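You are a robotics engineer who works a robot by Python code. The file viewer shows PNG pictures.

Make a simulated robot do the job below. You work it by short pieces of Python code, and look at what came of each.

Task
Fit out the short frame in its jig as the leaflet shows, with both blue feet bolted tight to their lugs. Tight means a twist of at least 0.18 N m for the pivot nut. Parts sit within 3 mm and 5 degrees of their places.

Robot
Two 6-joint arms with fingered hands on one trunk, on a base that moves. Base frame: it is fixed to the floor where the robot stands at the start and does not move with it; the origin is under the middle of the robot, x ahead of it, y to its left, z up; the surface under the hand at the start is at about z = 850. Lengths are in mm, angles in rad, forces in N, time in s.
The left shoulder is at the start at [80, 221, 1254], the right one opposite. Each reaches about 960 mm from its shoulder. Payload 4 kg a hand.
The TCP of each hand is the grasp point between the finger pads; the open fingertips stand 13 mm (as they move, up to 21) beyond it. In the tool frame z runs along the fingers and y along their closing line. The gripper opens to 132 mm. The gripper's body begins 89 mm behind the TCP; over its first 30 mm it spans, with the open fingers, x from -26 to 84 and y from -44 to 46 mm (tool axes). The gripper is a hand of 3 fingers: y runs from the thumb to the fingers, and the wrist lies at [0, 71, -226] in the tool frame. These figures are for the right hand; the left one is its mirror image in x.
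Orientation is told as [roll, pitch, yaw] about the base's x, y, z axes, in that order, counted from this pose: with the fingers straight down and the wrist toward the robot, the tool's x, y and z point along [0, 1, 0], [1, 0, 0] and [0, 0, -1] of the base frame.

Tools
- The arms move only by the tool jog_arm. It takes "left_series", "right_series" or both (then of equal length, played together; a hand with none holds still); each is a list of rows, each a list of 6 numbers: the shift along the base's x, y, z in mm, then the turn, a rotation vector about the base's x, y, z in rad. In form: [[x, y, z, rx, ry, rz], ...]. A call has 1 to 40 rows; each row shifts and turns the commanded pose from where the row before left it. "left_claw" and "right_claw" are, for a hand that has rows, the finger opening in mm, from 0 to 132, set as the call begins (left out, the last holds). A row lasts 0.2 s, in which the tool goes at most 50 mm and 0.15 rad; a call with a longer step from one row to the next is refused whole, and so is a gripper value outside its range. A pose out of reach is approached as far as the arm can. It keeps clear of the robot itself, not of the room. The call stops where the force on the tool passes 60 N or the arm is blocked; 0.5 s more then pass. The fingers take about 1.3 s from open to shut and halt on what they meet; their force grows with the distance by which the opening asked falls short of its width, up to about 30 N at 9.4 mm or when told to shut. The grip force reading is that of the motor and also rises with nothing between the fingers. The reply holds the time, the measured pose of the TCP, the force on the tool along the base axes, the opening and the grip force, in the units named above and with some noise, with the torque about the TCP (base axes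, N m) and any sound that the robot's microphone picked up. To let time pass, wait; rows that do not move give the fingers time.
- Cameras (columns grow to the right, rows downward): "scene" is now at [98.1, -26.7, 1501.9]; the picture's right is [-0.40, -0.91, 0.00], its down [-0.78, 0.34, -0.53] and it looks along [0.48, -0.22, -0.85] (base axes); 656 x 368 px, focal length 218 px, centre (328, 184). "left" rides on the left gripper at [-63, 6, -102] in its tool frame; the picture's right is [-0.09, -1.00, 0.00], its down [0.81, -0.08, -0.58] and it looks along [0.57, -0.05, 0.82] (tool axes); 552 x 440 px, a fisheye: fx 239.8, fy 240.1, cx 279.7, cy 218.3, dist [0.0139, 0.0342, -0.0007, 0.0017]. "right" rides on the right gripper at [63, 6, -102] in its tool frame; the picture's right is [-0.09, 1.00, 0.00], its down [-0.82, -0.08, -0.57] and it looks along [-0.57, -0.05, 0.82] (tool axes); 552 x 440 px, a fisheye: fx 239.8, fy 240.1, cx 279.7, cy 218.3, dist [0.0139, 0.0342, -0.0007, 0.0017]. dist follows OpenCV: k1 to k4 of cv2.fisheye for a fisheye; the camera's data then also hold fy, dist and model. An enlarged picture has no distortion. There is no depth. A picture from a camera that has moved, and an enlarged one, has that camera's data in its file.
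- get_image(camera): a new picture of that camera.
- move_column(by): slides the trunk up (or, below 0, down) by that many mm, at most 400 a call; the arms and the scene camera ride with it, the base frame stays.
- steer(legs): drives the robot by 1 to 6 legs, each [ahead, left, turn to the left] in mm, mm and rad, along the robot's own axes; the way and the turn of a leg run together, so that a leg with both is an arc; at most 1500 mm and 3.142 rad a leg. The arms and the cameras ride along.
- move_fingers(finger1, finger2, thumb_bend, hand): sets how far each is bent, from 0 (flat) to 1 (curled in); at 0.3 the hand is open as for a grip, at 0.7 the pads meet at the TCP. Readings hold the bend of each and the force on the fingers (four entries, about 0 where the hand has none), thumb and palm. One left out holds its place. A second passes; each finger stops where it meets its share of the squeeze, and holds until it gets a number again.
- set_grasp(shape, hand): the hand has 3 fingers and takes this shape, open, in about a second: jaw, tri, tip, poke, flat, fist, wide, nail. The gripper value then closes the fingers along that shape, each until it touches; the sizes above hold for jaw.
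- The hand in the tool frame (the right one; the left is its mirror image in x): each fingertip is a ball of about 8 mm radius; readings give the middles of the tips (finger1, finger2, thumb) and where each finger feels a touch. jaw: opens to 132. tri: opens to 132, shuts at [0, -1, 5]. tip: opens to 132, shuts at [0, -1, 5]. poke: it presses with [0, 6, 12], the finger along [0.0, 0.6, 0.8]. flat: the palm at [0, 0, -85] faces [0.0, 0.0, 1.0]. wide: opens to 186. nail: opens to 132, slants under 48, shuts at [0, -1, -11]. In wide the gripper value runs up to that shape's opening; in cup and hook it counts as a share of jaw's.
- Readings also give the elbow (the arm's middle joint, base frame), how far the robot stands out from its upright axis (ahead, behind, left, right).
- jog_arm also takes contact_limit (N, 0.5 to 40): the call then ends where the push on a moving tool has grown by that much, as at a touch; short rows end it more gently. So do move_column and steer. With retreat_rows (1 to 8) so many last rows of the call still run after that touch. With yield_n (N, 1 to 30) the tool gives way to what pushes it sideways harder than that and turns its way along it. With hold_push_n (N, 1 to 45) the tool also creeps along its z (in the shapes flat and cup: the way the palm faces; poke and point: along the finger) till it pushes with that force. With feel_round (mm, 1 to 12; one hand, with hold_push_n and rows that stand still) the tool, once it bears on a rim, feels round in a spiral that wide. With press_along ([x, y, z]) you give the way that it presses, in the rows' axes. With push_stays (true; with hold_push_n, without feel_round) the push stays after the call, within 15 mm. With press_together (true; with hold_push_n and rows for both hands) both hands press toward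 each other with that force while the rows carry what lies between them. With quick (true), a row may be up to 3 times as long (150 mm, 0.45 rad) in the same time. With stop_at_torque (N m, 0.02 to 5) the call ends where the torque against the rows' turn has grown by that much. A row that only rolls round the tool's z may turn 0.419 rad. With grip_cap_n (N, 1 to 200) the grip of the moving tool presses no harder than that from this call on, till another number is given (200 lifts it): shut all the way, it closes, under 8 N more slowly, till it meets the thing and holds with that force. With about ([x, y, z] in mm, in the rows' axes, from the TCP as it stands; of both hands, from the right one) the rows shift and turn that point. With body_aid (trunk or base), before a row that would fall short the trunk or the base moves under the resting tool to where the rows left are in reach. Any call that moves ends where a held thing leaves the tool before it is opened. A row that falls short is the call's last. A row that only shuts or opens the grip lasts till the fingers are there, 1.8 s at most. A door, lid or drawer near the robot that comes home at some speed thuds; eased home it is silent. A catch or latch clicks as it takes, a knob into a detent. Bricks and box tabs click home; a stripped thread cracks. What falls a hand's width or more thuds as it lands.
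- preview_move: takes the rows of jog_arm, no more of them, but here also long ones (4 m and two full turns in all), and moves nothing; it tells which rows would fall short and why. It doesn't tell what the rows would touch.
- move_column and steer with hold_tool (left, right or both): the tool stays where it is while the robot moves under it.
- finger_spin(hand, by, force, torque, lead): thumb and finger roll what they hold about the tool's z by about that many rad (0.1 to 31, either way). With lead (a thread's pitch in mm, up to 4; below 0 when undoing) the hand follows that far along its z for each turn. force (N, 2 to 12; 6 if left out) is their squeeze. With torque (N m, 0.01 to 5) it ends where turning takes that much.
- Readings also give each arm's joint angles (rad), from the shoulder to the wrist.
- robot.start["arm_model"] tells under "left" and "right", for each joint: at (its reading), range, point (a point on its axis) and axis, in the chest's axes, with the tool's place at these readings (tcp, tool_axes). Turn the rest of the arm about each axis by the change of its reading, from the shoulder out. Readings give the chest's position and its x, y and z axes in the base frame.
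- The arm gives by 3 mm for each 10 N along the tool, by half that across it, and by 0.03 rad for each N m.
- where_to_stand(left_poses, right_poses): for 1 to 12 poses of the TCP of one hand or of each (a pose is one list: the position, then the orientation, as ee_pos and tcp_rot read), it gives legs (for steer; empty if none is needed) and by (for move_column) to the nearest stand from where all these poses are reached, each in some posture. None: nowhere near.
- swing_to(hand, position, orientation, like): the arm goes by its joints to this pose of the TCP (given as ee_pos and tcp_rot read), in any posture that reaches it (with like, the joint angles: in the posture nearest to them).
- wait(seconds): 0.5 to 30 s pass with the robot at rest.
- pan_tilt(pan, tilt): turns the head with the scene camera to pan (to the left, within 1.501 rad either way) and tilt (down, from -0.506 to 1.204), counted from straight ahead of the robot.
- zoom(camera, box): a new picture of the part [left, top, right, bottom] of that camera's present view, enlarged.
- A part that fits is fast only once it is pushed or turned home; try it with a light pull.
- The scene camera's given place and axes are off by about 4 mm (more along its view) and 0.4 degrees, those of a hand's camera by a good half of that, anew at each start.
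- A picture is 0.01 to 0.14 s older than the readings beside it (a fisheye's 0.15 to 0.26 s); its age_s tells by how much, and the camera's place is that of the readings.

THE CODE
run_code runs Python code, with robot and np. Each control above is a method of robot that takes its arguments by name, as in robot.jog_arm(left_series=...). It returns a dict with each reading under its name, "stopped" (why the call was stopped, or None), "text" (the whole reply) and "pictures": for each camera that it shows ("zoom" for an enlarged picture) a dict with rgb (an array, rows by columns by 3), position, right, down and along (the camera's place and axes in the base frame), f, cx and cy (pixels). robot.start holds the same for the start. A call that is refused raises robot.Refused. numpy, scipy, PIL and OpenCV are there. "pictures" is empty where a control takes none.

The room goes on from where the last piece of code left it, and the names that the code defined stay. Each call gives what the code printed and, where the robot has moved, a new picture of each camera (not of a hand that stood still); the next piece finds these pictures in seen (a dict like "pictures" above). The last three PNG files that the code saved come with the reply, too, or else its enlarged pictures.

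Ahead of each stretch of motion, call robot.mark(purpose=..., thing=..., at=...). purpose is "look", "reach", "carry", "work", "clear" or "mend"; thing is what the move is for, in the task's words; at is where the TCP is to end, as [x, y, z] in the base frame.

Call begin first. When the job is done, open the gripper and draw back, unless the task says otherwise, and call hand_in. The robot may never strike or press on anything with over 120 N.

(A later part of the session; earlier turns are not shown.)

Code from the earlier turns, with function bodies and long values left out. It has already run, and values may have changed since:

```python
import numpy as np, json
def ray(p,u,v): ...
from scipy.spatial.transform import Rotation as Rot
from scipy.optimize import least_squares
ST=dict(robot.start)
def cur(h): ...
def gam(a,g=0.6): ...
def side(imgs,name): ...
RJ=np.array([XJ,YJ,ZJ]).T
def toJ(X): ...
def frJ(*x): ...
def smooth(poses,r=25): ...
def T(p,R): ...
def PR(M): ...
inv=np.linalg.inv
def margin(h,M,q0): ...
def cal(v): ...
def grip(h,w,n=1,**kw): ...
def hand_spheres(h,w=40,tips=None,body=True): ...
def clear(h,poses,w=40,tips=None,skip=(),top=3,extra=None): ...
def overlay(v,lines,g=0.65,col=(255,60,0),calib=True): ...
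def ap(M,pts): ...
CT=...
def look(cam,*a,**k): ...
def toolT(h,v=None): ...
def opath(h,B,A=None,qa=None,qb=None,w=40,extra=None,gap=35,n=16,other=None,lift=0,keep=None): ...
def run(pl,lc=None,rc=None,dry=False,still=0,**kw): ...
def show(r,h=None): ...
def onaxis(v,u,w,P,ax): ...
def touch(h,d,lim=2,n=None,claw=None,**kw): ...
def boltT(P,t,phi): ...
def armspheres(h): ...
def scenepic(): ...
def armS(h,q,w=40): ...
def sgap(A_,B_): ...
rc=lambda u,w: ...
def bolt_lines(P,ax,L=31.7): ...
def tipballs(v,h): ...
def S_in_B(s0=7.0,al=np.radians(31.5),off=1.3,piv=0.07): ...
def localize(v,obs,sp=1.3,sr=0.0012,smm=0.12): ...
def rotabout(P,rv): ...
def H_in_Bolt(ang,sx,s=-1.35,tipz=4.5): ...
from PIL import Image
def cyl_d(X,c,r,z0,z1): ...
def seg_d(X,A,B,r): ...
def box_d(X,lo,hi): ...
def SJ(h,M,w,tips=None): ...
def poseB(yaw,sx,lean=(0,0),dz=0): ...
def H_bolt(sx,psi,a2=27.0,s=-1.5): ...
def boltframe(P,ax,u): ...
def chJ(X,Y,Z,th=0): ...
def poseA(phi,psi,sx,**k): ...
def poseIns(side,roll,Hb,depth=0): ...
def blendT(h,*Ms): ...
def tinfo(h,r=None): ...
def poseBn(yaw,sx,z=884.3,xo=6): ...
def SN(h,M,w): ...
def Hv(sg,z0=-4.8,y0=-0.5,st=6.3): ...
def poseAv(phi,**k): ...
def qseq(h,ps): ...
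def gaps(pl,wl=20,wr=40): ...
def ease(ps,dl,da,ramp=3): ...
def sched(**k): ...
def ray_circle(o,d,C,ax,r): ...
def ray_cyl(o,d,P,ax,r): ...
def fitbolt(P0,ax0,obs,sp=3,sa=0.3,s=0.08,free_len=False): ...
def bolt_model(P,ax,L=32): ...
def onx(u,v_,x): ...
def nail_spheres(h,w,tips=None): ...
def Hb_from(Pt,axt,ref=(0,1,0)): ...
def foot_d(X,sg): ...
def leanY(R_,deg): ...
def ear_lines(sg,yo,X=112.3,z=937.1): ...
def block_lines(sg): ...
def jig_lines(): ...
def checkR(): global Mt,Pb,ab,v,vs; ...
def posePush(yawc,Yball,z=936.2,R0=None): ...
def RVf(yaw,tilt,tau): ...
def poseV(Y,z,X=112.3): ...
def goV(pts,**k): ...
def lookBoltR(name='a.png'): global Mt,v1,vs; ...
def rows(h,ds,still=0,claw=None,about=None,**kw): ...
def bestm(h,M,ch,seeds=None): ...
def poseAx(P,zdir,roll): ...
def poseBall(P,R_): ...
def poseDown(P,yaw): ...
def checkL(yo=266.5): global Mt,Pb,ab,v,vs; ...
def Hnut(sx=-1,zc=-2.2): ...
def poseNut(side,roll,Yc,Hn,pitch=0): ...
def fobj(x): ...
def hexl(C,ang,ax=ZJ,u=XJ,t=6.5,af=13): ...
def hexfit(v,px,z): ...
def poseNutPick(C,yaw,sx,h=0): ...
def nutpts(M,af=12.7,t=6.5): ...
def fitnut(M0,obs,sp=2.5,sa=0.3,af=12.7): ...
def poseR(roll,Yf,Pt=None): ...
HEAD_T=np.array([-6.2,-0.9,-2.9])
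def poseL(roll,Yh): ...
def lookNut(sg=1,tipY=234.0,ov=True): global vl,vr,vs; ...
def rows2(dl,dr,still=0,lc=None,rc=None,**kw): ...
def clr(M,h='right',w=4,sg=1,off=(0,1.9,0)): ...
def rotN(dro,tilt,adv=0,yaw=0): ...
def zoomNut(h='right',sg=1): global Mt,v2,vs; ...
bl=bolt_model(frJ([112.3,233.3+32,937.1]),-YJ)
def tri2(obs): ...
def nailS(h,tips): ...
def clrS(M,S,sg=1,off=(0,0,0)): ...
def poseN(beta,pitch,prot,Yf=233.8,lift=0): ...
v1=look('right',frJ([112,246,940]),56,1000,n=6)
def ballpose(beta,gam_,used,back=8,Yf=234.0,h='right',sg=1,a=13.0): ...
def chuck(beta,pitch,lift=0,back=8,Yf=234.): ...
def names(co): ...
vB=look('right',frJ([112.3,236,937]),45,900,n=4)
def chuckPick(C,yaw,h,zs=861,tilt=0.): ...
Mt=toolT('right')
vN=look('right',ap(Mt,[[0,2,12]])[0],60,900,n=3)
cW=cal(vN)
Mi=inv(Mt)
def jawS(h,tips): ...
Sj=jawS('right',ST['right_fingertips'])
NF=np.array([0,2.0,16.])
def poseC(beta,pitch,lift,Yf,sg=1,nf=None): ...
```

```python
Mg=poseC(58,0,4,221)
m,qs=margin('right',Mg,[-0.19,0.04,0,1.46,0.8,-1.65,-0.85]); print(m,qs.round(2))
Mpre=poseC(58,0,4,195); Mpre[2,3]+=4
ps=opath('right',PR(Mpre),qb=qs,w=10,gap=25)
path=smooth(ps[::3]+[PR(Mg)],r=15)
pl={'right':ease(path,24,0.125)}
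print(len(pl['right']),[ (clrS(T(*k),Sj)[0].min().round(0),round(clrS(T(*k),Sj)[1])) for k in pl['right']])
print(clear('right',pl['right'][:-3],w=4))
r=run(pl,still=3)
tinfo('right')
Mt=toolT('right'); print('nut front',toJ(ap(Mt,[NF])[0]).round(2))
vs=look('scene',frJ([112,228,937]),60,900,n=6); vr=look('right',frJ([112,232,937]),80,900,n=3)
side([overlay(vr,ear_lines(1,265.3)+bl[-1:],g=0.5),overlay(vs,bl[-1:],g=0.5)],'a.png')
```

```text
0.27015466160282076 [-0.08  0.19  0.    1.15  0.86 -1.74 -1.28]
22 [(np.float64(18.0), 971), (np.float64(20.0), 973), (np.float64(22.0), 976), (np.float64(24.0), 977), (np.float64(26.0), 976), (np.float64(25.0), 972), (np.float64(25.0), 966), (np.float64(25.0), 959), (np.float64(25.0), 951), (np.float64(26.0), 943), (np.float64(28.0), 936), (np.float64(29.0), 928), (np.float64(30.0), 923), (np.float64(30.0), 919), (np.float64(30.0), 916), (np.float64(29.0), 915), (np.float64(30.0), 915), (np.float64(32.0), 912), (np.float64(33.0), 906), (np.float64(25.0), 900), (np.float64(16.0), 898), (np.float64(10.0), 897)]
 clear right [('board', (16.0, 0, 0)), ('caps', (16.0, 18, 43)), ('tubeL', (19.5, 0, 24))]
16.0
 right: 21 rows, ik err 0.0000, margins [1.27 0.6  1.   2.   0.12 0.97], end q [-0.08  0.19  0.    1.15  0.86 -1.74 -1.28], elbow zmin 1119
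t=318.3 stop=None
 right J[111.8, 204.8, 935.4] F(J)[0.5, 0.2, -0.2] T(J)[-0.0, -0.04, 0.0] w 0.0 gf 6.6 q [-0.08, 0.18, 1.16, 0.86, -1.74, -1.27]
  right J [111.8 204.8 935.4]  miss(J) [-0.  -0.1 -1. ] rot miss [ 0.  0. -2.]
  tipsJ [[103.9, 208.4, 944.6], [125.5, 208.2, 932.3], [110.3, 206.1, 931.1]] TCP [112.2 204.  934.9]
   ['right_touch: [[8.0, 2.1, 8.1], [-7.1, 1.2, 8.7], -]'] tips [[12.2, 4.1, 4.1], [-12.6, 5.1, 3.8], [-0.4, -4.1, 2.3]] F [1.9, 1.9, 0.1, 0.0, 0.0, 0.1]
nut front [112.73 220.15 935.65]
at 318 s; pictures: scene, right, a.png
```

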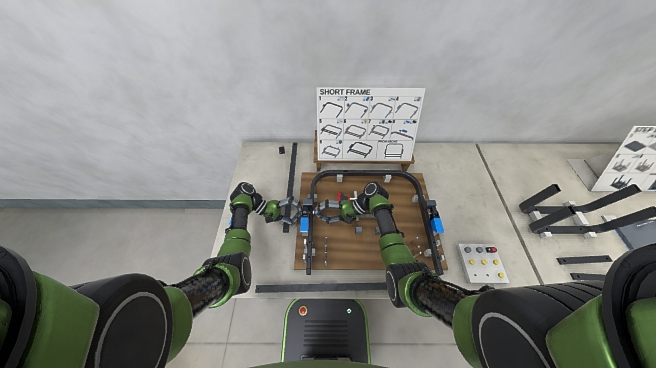

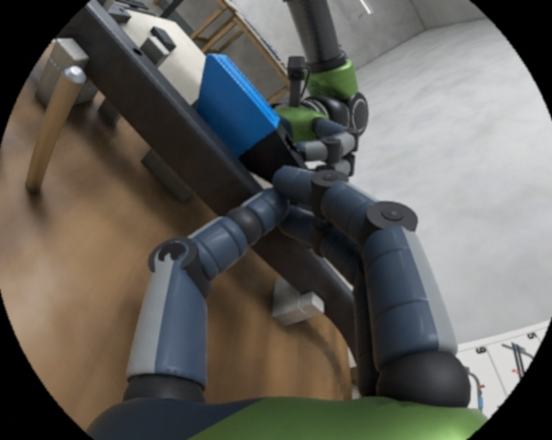

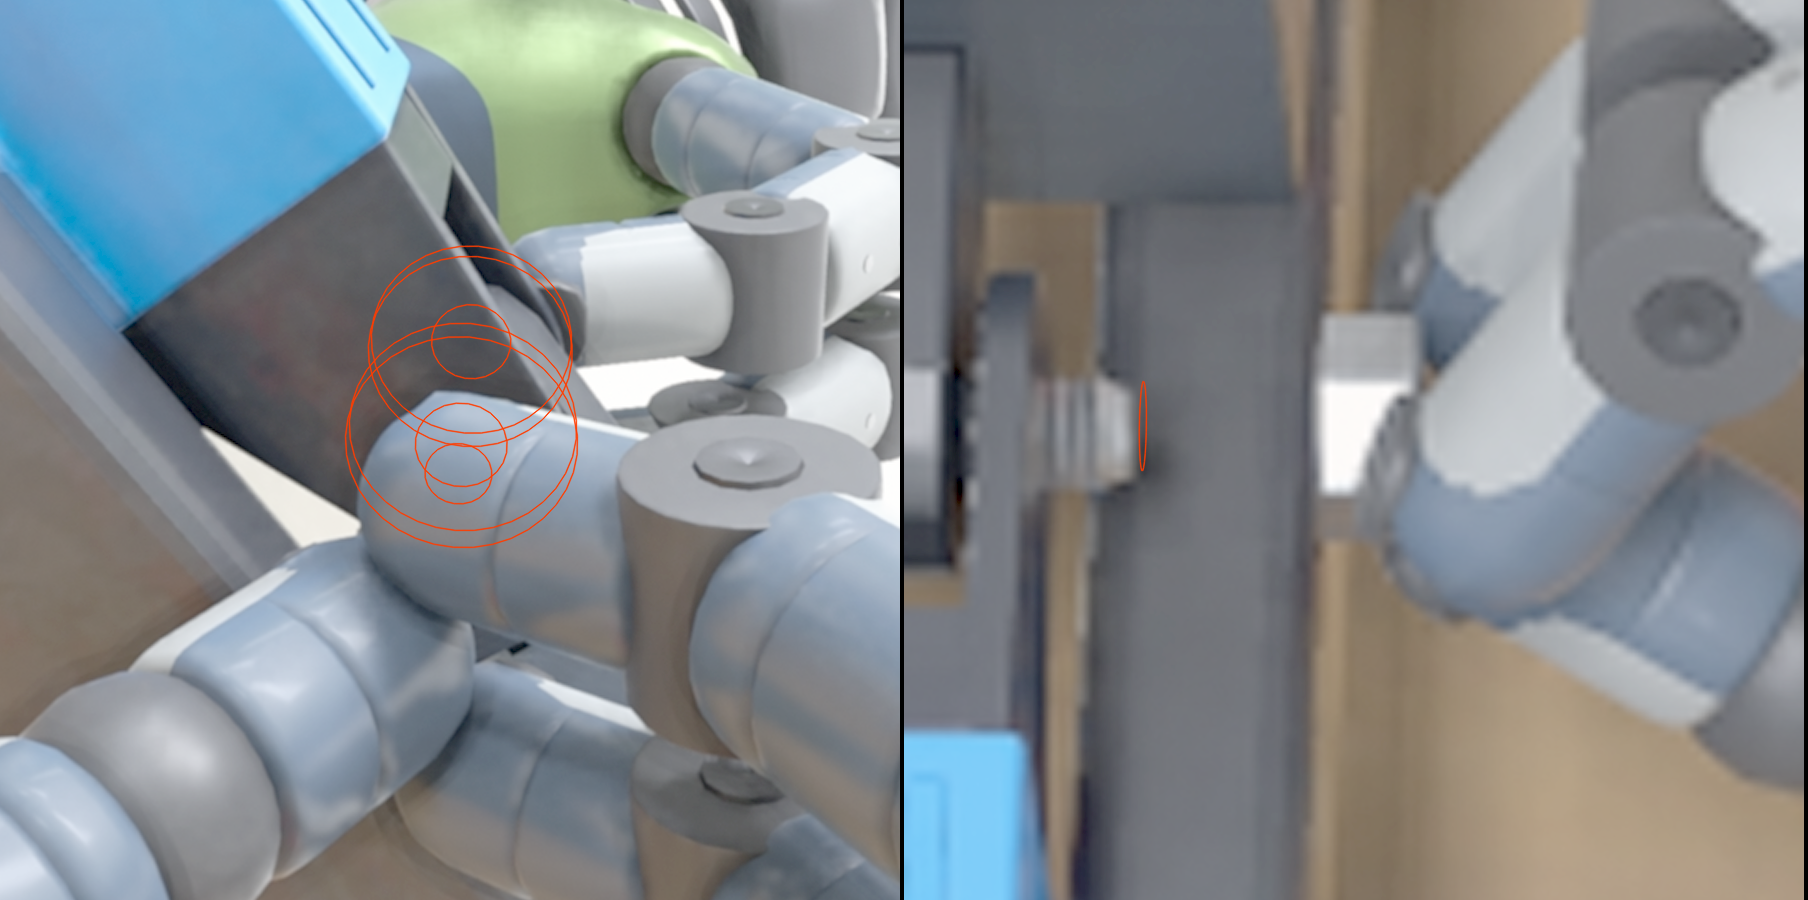

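```python
def onY(c,u,w,Y):
    o,d=ray(c,u,w); o=toJ(o); d=RJ.T@d; return o+d*(Y-o[1])/d[1]
cB=cal(vB); print('vB tip',onY(cB,447,501,233.3).round(2),'hole',onY(cB,470,545,239.6).round(2))
ring=np.array([onY(cB,*p_,239.6) for p_ in[(325,441),(296,490),(272,575),(280,630),(330,705),(400,748),(480,757),(530,750),(580,735)]]); print(ring[:,[0,2]].round(1))
c1=cal(v1); print('v1 edge',[onY(c1,u+50,w,239.6)[[0,2]].round(2) for u,w in[(245,228),(340,322),(433,414)]])
cr=cal(vr); print('vr edge',[onY(cr,u,w,239.6)[[0,2]].round(2) for u,w in[(388,138),(470,272),(544,392),(125,328)]])
print('tube edge',[onY(cr,u,w,222.6)[[0,2]].round(2) for u,w in[(10,195),(130,385),(250,575)]])
print('cam Y',toJ(c1['position']).round(1),toJ(cr['position']).round(1))
vz=look('right',frJ([98,239.6,944]),46,1000,n=6); Image.fromarray(gam(vz['rgb'],0.45)).save('a.png')
vl=look('left',frJ([112,228,945]),50,800,n=3); Image.fromarray(gam(vl['rgb'],0.5)).save('b.png')
```

```text
vB tip [114.13 233.3  938.3 ] hole [114.05 239.6  938.33]
[[119.3 930.2]
 [121.5 932.2]
 [124.  936.1]
 [124.4 939. ]
 [123.2 943.7]
 [120.6 947. ]
 [117.1 948.9]
 [114.7 949.5]
 [112.1 949.6]]
v1 edge [array([ 85.48, 949.44]), array([ 92.31, 948.86]), array([ 99.46, 948.24])]
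vr edge [array([ 85.82, 948.77]), array([ 99.41, 947.45]), array([112.41, 946.22]), array([ 85.79, 919.19])]
tube edge [array([ 70.02, 926.57]), array([ 87.08, 923.79]), array([105.95, 920.72])]
cam Y [  45.6  156.2 1004.4] [ 65.3 105.3 978.2]
at 318 s; pictures: a.png, b.png
```

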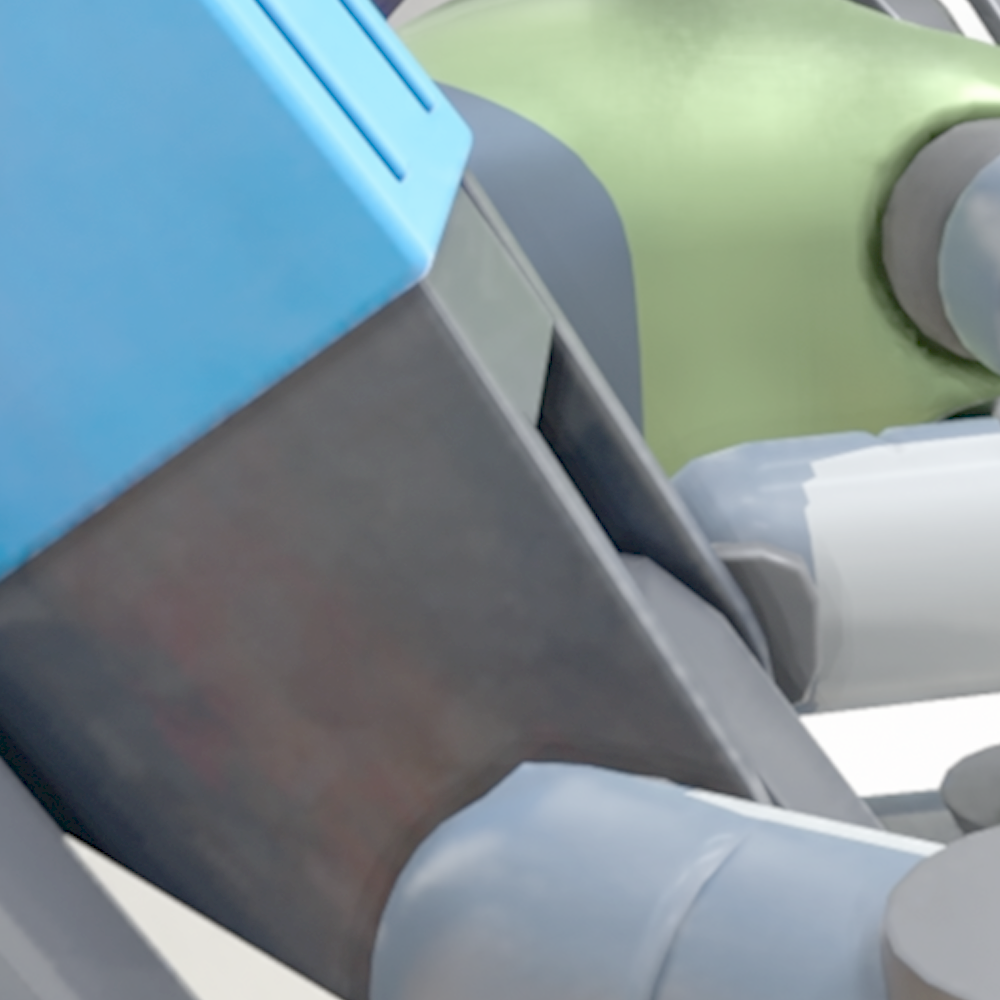

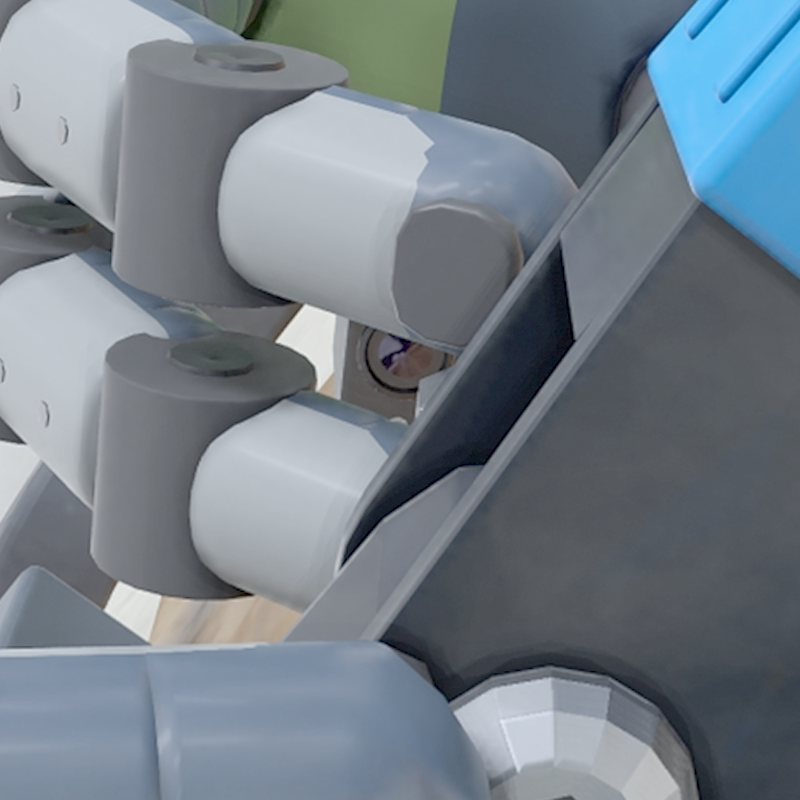

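```python
r=rows('right',[(-0.5,3,0.2),(-0.4,4,0.1),(-0.2,3,0.1)],still=3)
tinfo('right')
def lookC(h='right',sg=1,sz=44):
    global Mt,vs,vr
    Mt=toolT(h); print('nut front',toJ(ap(Mt,[NF])[0]).round(2))
    vs=look('scene',frJ([112,sg*233,937]),sz,900,n=8); vr=look(h,frJ([98,sg*239.6,944]),46,900,n=4)
    side([gam(vr['rgb'],0.45),gam(vs['rgb'],0.55)],'a.png')
lookC()
```

```text
t=319.6 stop=None
 right J[110.9, 215.0, 935.8] F(J)[0.6, -0.6, -0.5] T(J)[-0.02, -0.01, 0.01] w 0.0 gf 5.9 q [-0.1, 0.18, 1.17, 0.87, -1.72, -1.26]
  tipsJ [[102.6, 219.5, 945.6], [124.2, 219.2, 933.4], [109.1, 217.1, 932.1]] TCP [111.  215.1 935.9]
   ['right_touch: [[6.7, 2.1, 8.4], [-6.3, 1.8, 9.1], -]'] tips [[12.2, 4.1, 4.1], [-12.6, 5.1, 3.8], [-0.4, -4.1, 2.3]] F [2.0, 1.9, 0.0, 0.0, 0.1, 0.1]
nut front [111.47 231.15 936.66]
at 320 s; pictures: scene, right, a.png
```

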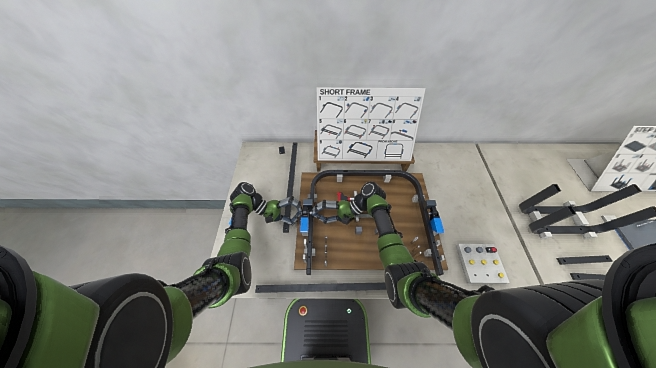

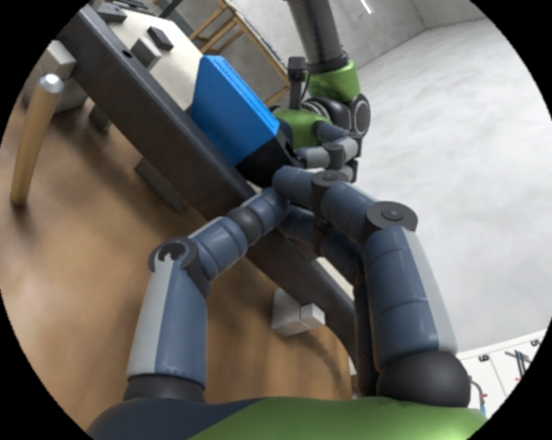

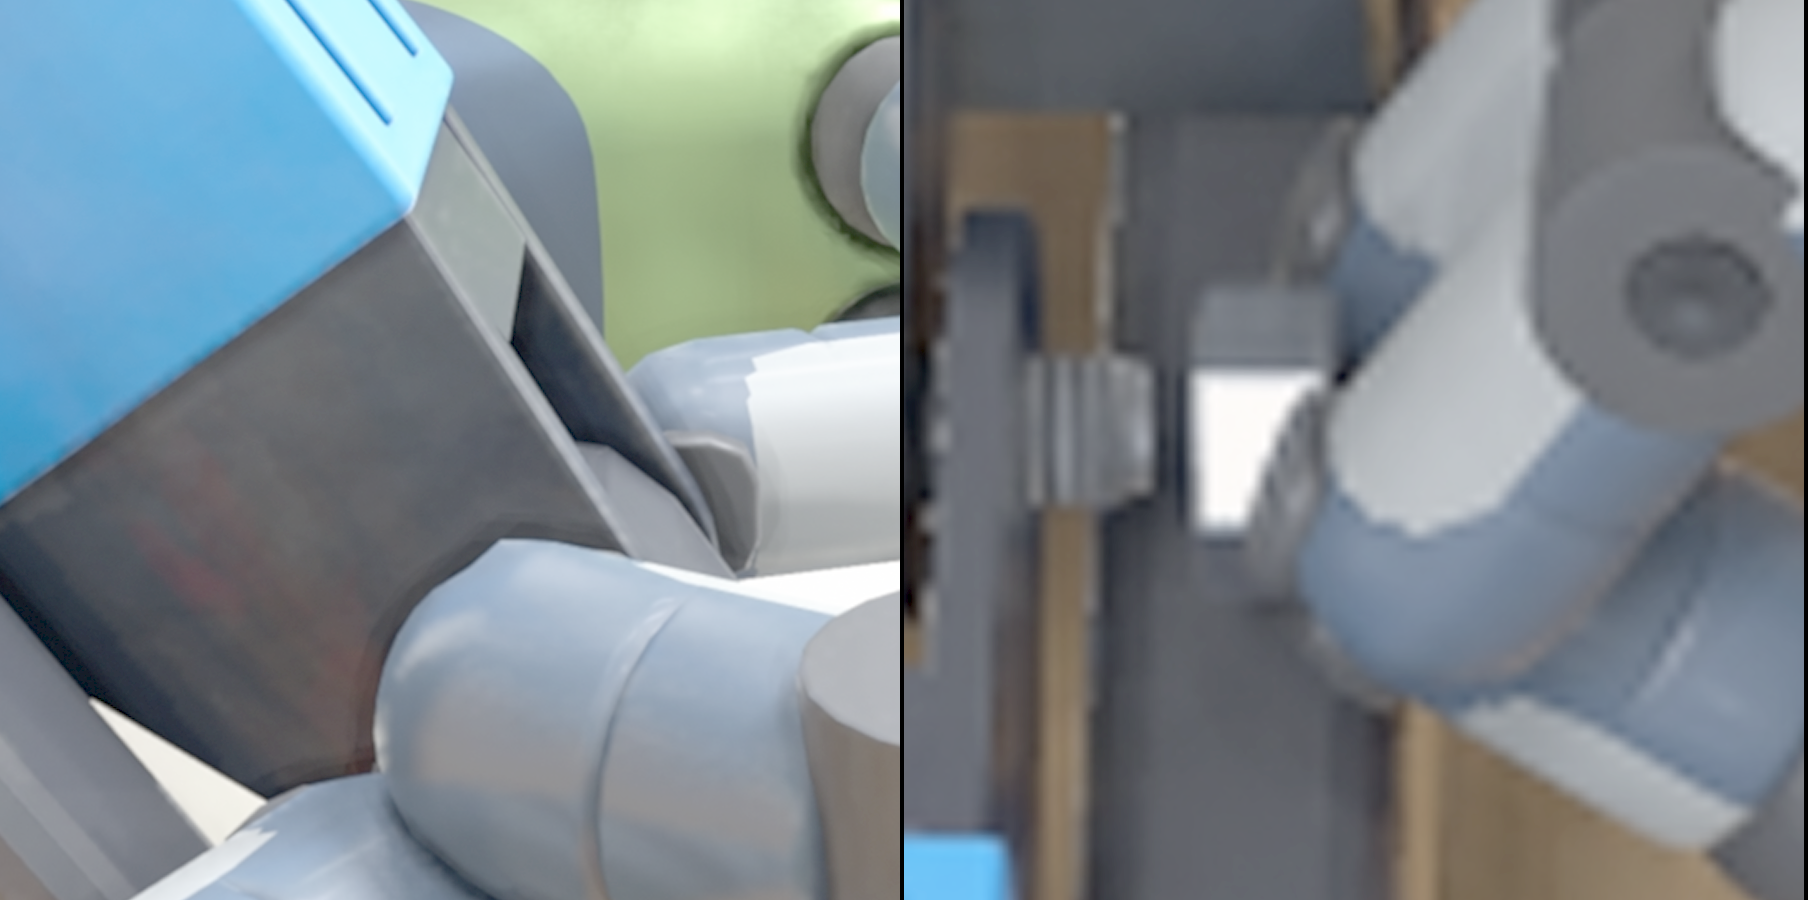

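```python
cr=cal(vr); e_=np.array([onY(cr,u,w,239.6)[[0,2]] for u,w in[(408,217),(510,378),(598,515)]]); print(e_.round(2))
print('edge z at 112',np.polyval(np.polyfit(e_[:,0],e_[:,1],1),112.).round(2))
cz=cal(vz); e2=np.array([onY(cz,u,w,239.6)[[0,2]] for u,w in[(421,283),(580,530),(745,790)]]); print(e2.round(2))
Mv=T(vr['position'],vr['B'])@inv(CT['right']); print('nut front in this view',toJ(ap(Mv,[[-0.2,2,16]])[0]).round(2))
print(ST['left_contact_force'],ST['left_finger forces'],toJ(cur('left')[0]))
```

```text
[[ 85.75 949.02]
 [ 95.32 948.09]
 [103.8  947.31]]
edge z at 112 946.53
[[ 85.88 948.2 ]
 [ 99.16 947.08]
 [113.75 945.75]]
nut front in this view [111.64 231.15 936.56]
[0.7, 0.6, -0.2] [4.0, 0.1, 0.0, 0.0, 4.1, 0.0] [120.05 262.72 932.8 ]
at 320 s; pictures: none, as the robot has not moved
```

```python
robot.mark(purpose='work',thing='pivot nut onto left bolt',at=frJ([111,218,936]).round(0).tolist())
r=rows('right',[(0.35,1.2,-0.1),(0,1,0),(0,0.8,0),(0,0.8,0),(0,0.6,0)],still=3,contact_limit=3.5)
tinfo('right'); print('left F',RJ.T@r['left_contact_force'],r['left_finger forces'],RJ.T@r['right_mean force'])
lookC()
```

```text
t=321.4 stop=None
 right J[110.9, 218.2, 934.9] F(J)[0.5, -1.1, -1.3] T(J)[-0.01, -0.04, 0.02] w 0.0 gf 6.2 q [-0.11, 0.18, 1.16, 0.87, -1.71, -1.25]
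  tipsJ [[102.6, 222.5, 944.8], [124.2, 222.2, 932.6], [109.0, 220.1, 931.3]] TCP [111.  218.1 935.1]
   ['right_touch: [[6.0, 1.6, 10.2], [-7.0, 3.2, 9.9], [0.2, -1.5, 8.7]]'] tips [[12.2, 4.1, 4.1], [-12.6, 5.1, 3.8], [-0.4, -4.1, 2.3]] F [2.2, 2.2, 0.1, 0.0, 4.2, 0.0]
left F [0.21 1.34 0.4 ] [4.0, 0.0, 0.0, 0.1, 3.8, 0.0] [ 0.17 -1.66 -0.46]
nut front [111.46 234.23 935.89]
at 321 s; pictures: scene, right, a.png
```

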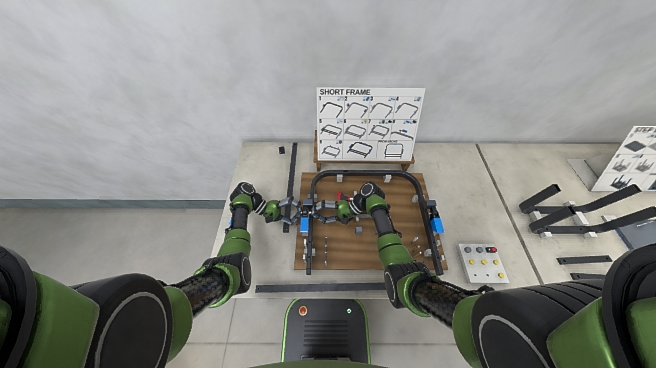

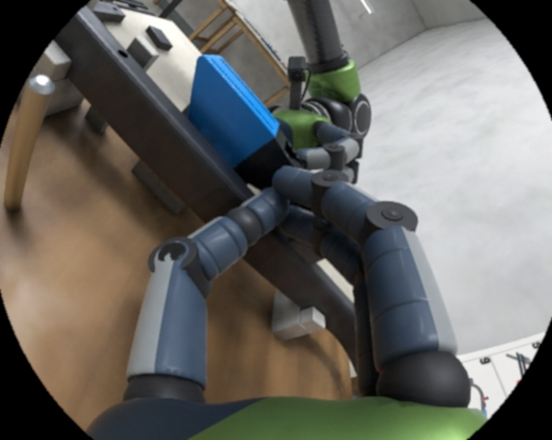

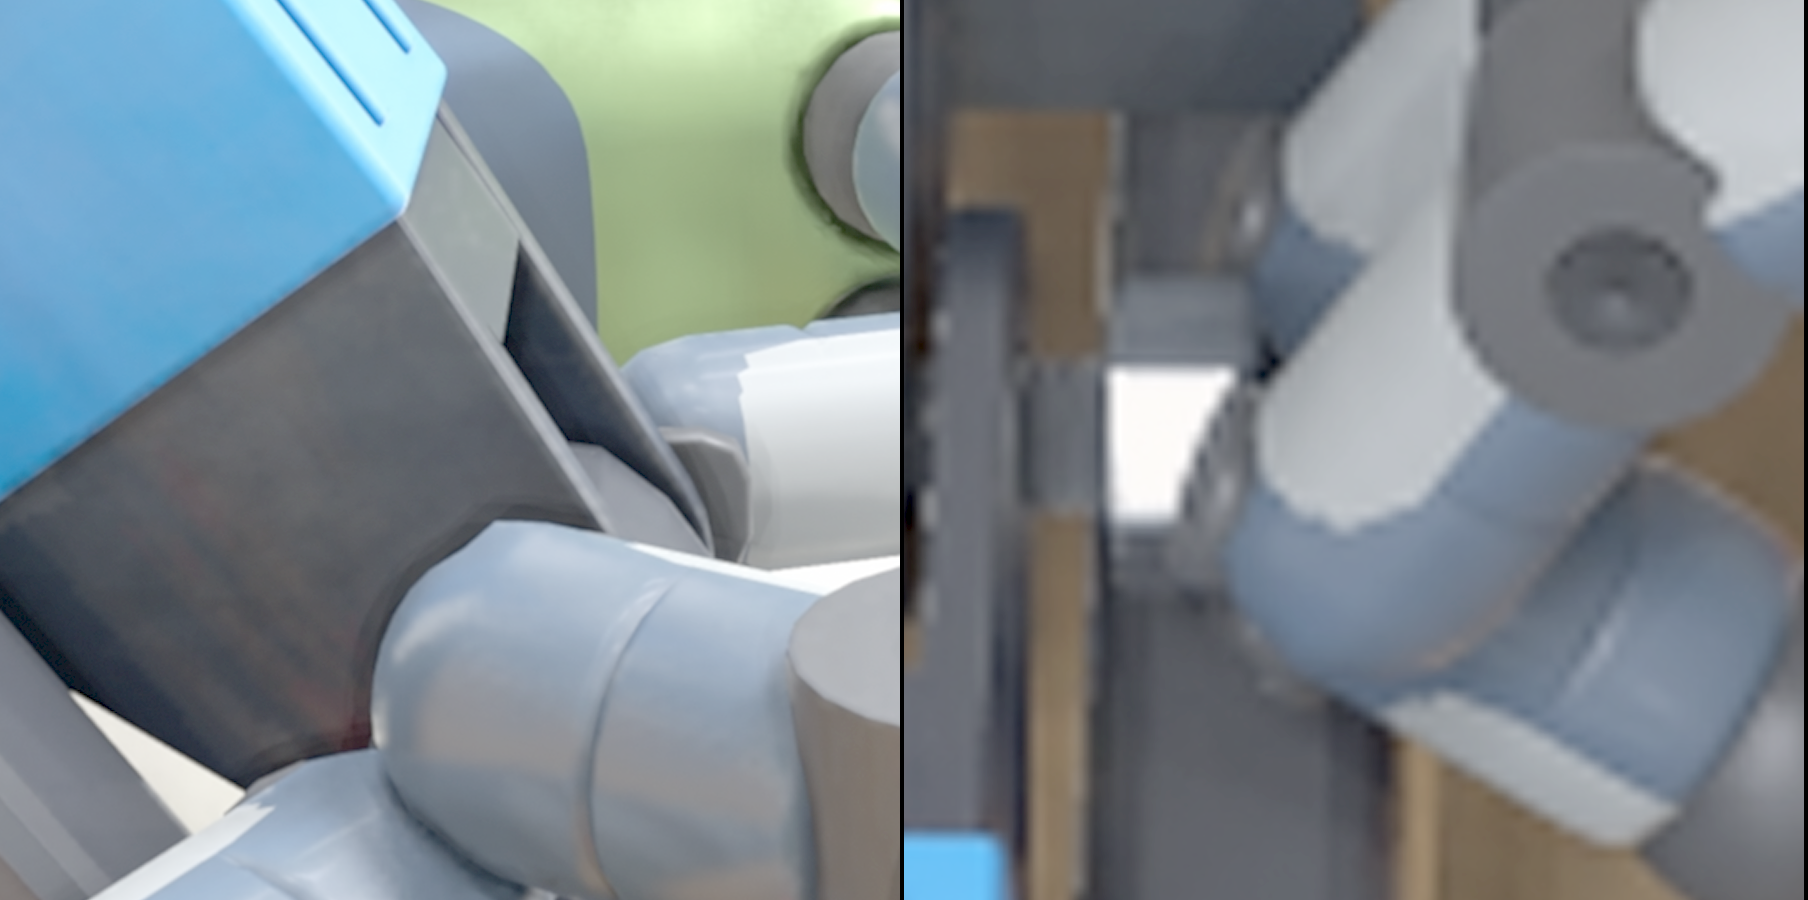

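```python
def headview(h='left',sg=1,sz=44):
    v_=look(h,frJ([112.3,sg*268,937]),sz,900,n=3); return v_
v0=headview()
print('head of left hand',toJ(ap(toolT('left'),[HEAD_T])[0]).round(2),HEAD_T)
AXL=frJ([113.0,268,935.4])
def turnrows(deg,sg=1,step=0.13):
    n=int(np.ceil(abs(np.radians(deg))/step))+1; w=np.ones(n); w[0]=w[-1]=0.5; w*=np.radians(deg)/w.sum()
    return [(0,0,0,0,-sg*a,0) for a in w]
r=rows('right',[(0,0.6,0)])
robot.mark(purpose='work',thing='left bolt (turn it into the nut)',at=frJ([108,263,931]).round(0).tolist())
r=rows('left',turnrows(45),about=AXL,still=2)
print('R F',(RJ.T@r['right_contact_force']).round(1),r['right_finger forces'],'L',r['left_finger forces'],toJ(ap(toolT('left'),[HEAD_T])[0]).round(2))
v1=headview(); vs=look('scene',frJ([112,248,937]),60,900,n=8)
side([gam(v0['rgb'],0.5),gam(v1['rgb'],0.5)],'a.png'); Image.fromarray(gam(vs['rgb'],0.55)).save('b.png')
```

```text
head of left hand [114.37 266.57 935.58] [-6.2 -0.9 -2.9]
t=321.8 stop=None
 right J[110.9, 218.3, 934.9] F(J)[-0.7, -2.3, -1.5] T(J)[0.01, 0.02, -0.01] w 0.0 gf 6.1 q [-0.11, 0.18, 1.16, 0.87, -1.71, -1.25]
t=324.1 stop=None
 left J[121.6, 263.7, 940.5] F(J)[2.1, 1.9, 4.5] T(J)[0.05, 0.03, -0.02] w 0.0 gf 4.5 q [0.25, 0.07, 1.31, 0.88, -1.52, -2.03]
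R F [ 0.4 -2.1  0.7] [2.8, 2.5, 0.0, 0.0, 5.2, 0.0] L [6.5, 0.0, 0.0, 0.0, 1.4, 0.0] [115.54 266.74 938.35]
at 324 s; pictures: scene, left, a.png, b.png
```

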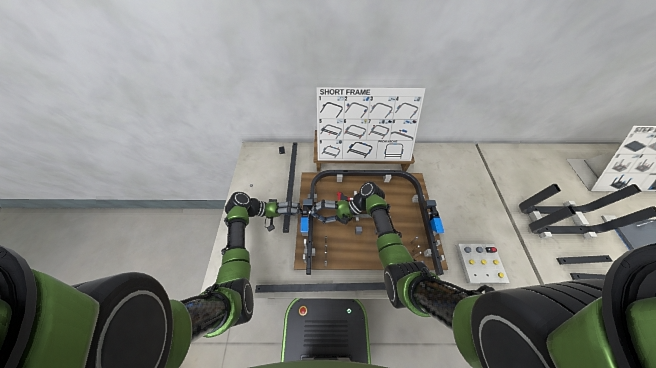

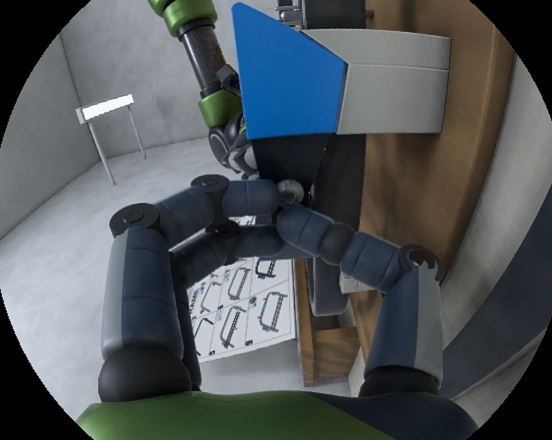

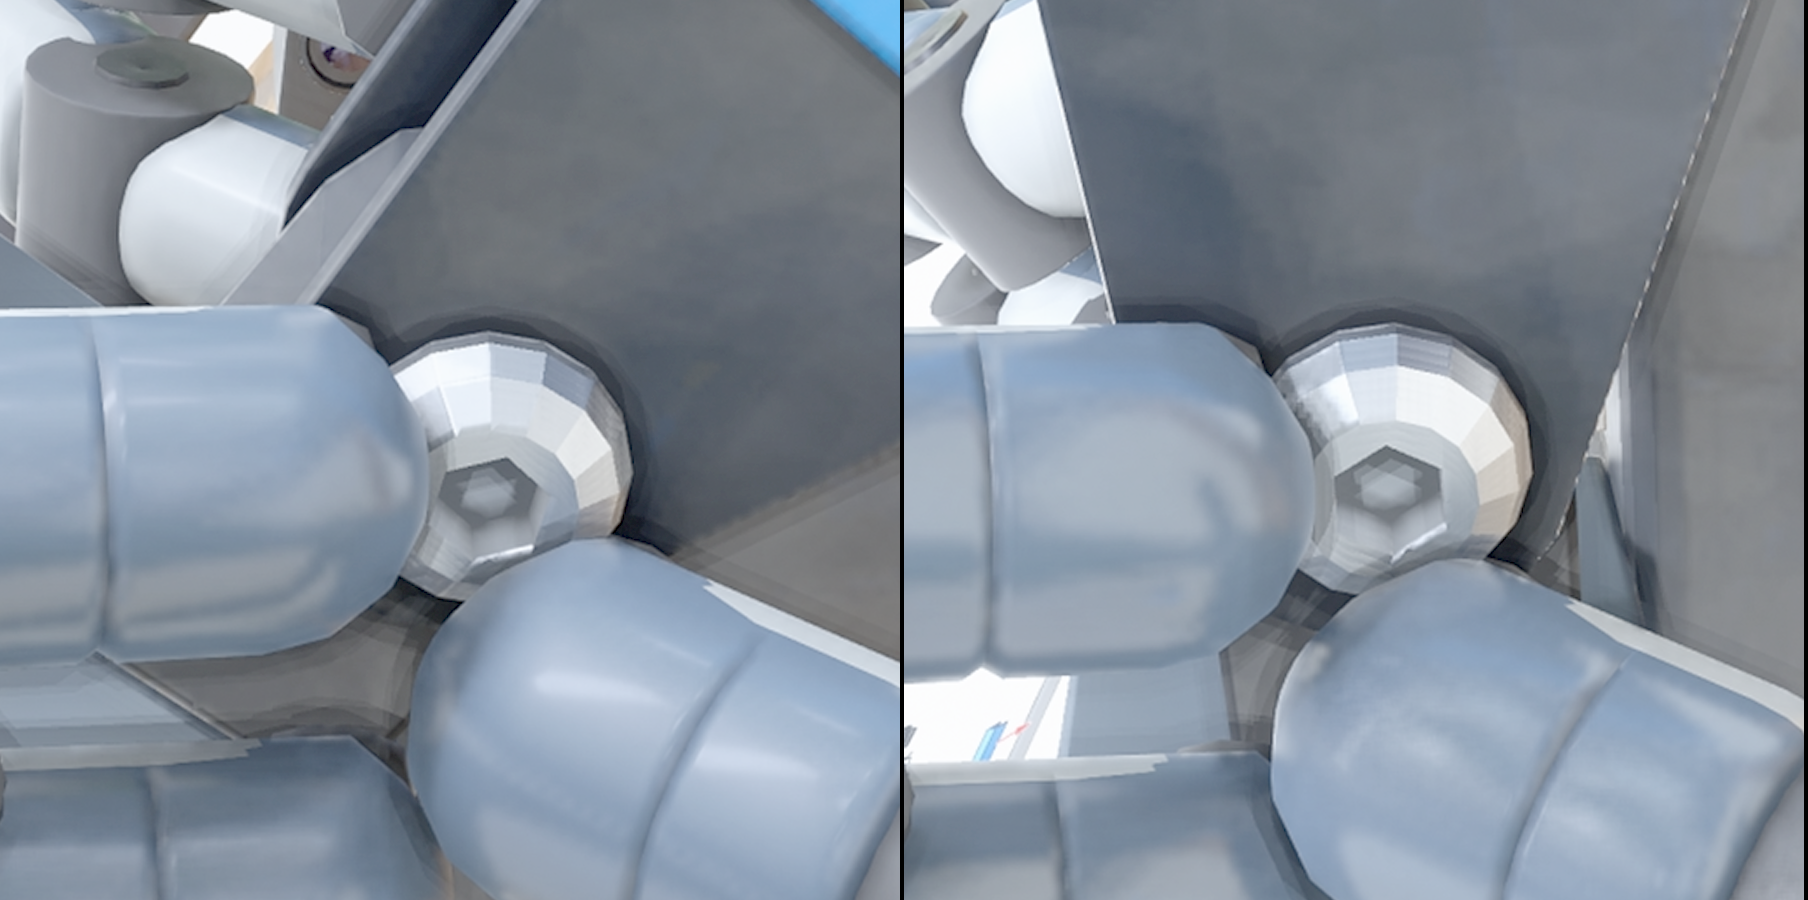

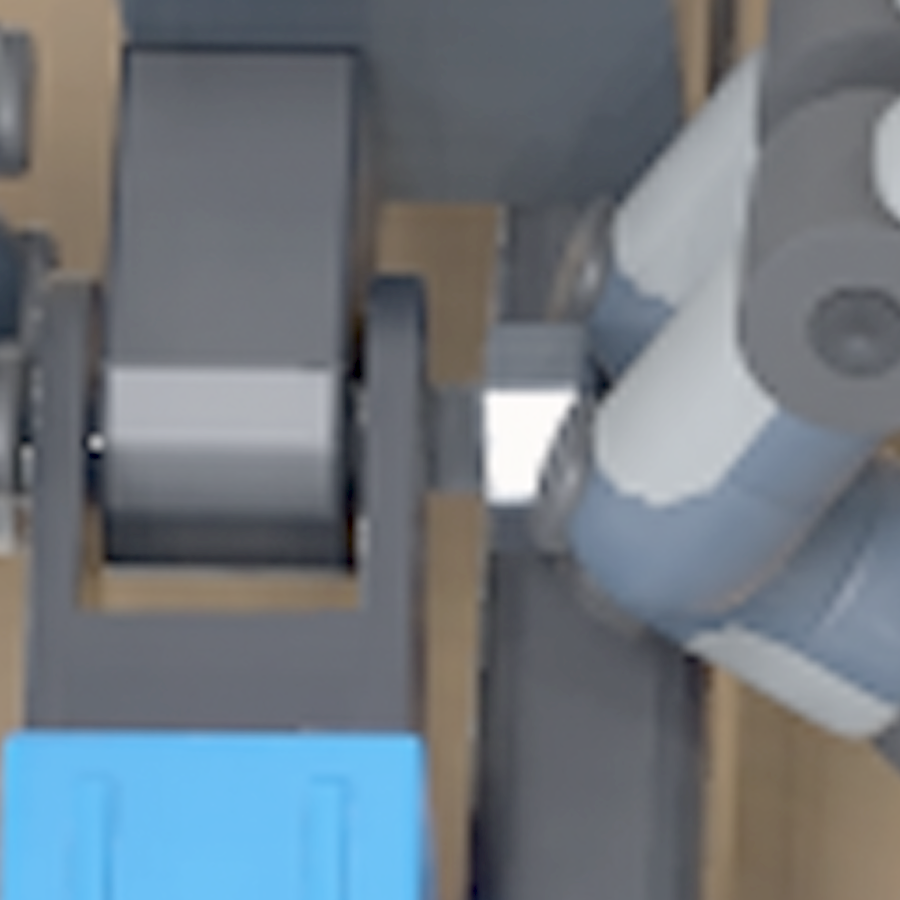

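```python
for v_,p_,rim in((v0,(490,492),[(488,333),(560,349),(618,410),(632,470),(620,525),(420,352),(455,600)]),(v1,(485,487),[(487,323),(555,342),(610,400),(627,465),(612,530),(410,345),(445,592)])):
    c_v=cal(v_); Mv=T(v_['position'],v_['B'])@inv(CT['left'])
    for Yt in(269.9,):
        Hj=onY(c_v,*p_,Yt); print('socket J',Hj.round(2),'tool',ap(inv(Mv),[frJ(Hj)])[0].round(2),'TCP',toJ(Mv[:3,3]).round(2))
    Pp=np.array([onY(c_v,*k,265.8)[[0,2]] for k in rim]); s=least_squares(lambda x:np.linalg.norm(Pp-x[:2],axis=1)-x[2],[112,937,7]).x; print('  rim',s.round(2),ap(inv(Mv),[frJ([s[0],265.8,s[1]])])[0].round(2))
print(toJ(cur('left')[0]),ST['left_fingertips'],[l for l in ST['text'].split('\n') if 'touch' in l or 'mean' in l])
```

```text
socket J [111.81 269.9  936.71] tool [-8.95 -1.41 -6.23] TCP [120.02 263.68 932.86]
  rim [112.95 936.08   7.52] [-7.66 -1.27 -2.13]
socket J [111.98 269.9  936.79] tool [-9.99 -1.75 -6.06] TCP [121.45 263.86 940.44]
  rim [113.07 937.13   7.57] [-8.86 -1.62 -1.96]
[121.63 263.65 940.5 ] [[-12.4, 9.9, -11.3], [12.7, 6.0, -11.8], [-0.3, -5.6, -13.5]] ['left_mean force: [2.49, 1.78, 3.71]', 'left_touch: [[-13.0, 3.6, -5.1], -, [-4.6, -3.0, -6.9]]', 'right_mean force: [-0.01, -2.14, -0.03]', 'right_touch: [[7.7, 1.9, 10.1], [-6.9, 4.0, 10.5], [1.2, -3.3, 10.9]]']
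at 324 s; pictures: none, as the robot has not moved
```

```python
AXL=frJ([112.4,268,936.9])
r=rows('left',[(-1.0,0,0.2),(-1.0,0,0.1),(-0.9,0,0.0)],still=1)
print('L',r['left_finger forces'],r['left_fingertips'])
v0=headview()
r=rows('left',turnrows(45),about=AXL,still=2)
print('R F',(RJ.T@r['right_contact_force']).round(1),r['right_finger forces'],'L',r['left_finger forces'],r['left_fingertips'],toJ(ap(toolT('left'),[HEAD_T])[0]).round(2))
v1=headview(); vs=look('scene',frJ([112,250,937]),70,900,n=8)
side([gam(v0['rgb'],0.5),gam(v1['rgb'],0.5)],'a.png'); Image.fromarray(gam(vs['rgb'],0.55)).save('b.png')
```

```text
t=325.1 stop=None
 left J[119.7, 264.5, 940.2] F(J)[4.5, 1.2, 4.4] T(J)[0.03, 0.07, -0.04] w 0.0 gf 4.9 q [0.25, 0.06, 1.32, 0.88, -1.52, -2.03]
L [7.0, 0.0, 0.0, 0.0, 3.9, 0.1] [[-12.4, 9.9, -11.3], [12.7, 6.0, -11.8], [-0.3, -5.6, -13.5]]
t=327.2 stop=None
 left J[114.3, 263.5, 944.4] F(J)[2.8, 1.6, 5.2] T(J)[0.06, 0.01, -0.07] w 0.0 gf 5.8 q [0.29, -0.04, 1.36, 1.28, -1.19, -2.81]
R F [ 0.7 -1.6  0.7] [2.9, 2.7, 0.0, 0.1, 5.3, 0.1] L [5.6, 0.0, 0.1, 0.0, 6.6, 0.0] [[-12.1, 8.9, -11.5], [12.7, 6.0, -11.8], [-0.7, -7.1, -14.0]] [111.62 266.97 938.87]
at 332 s; pictures: scene, left, a.png, b.png
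```

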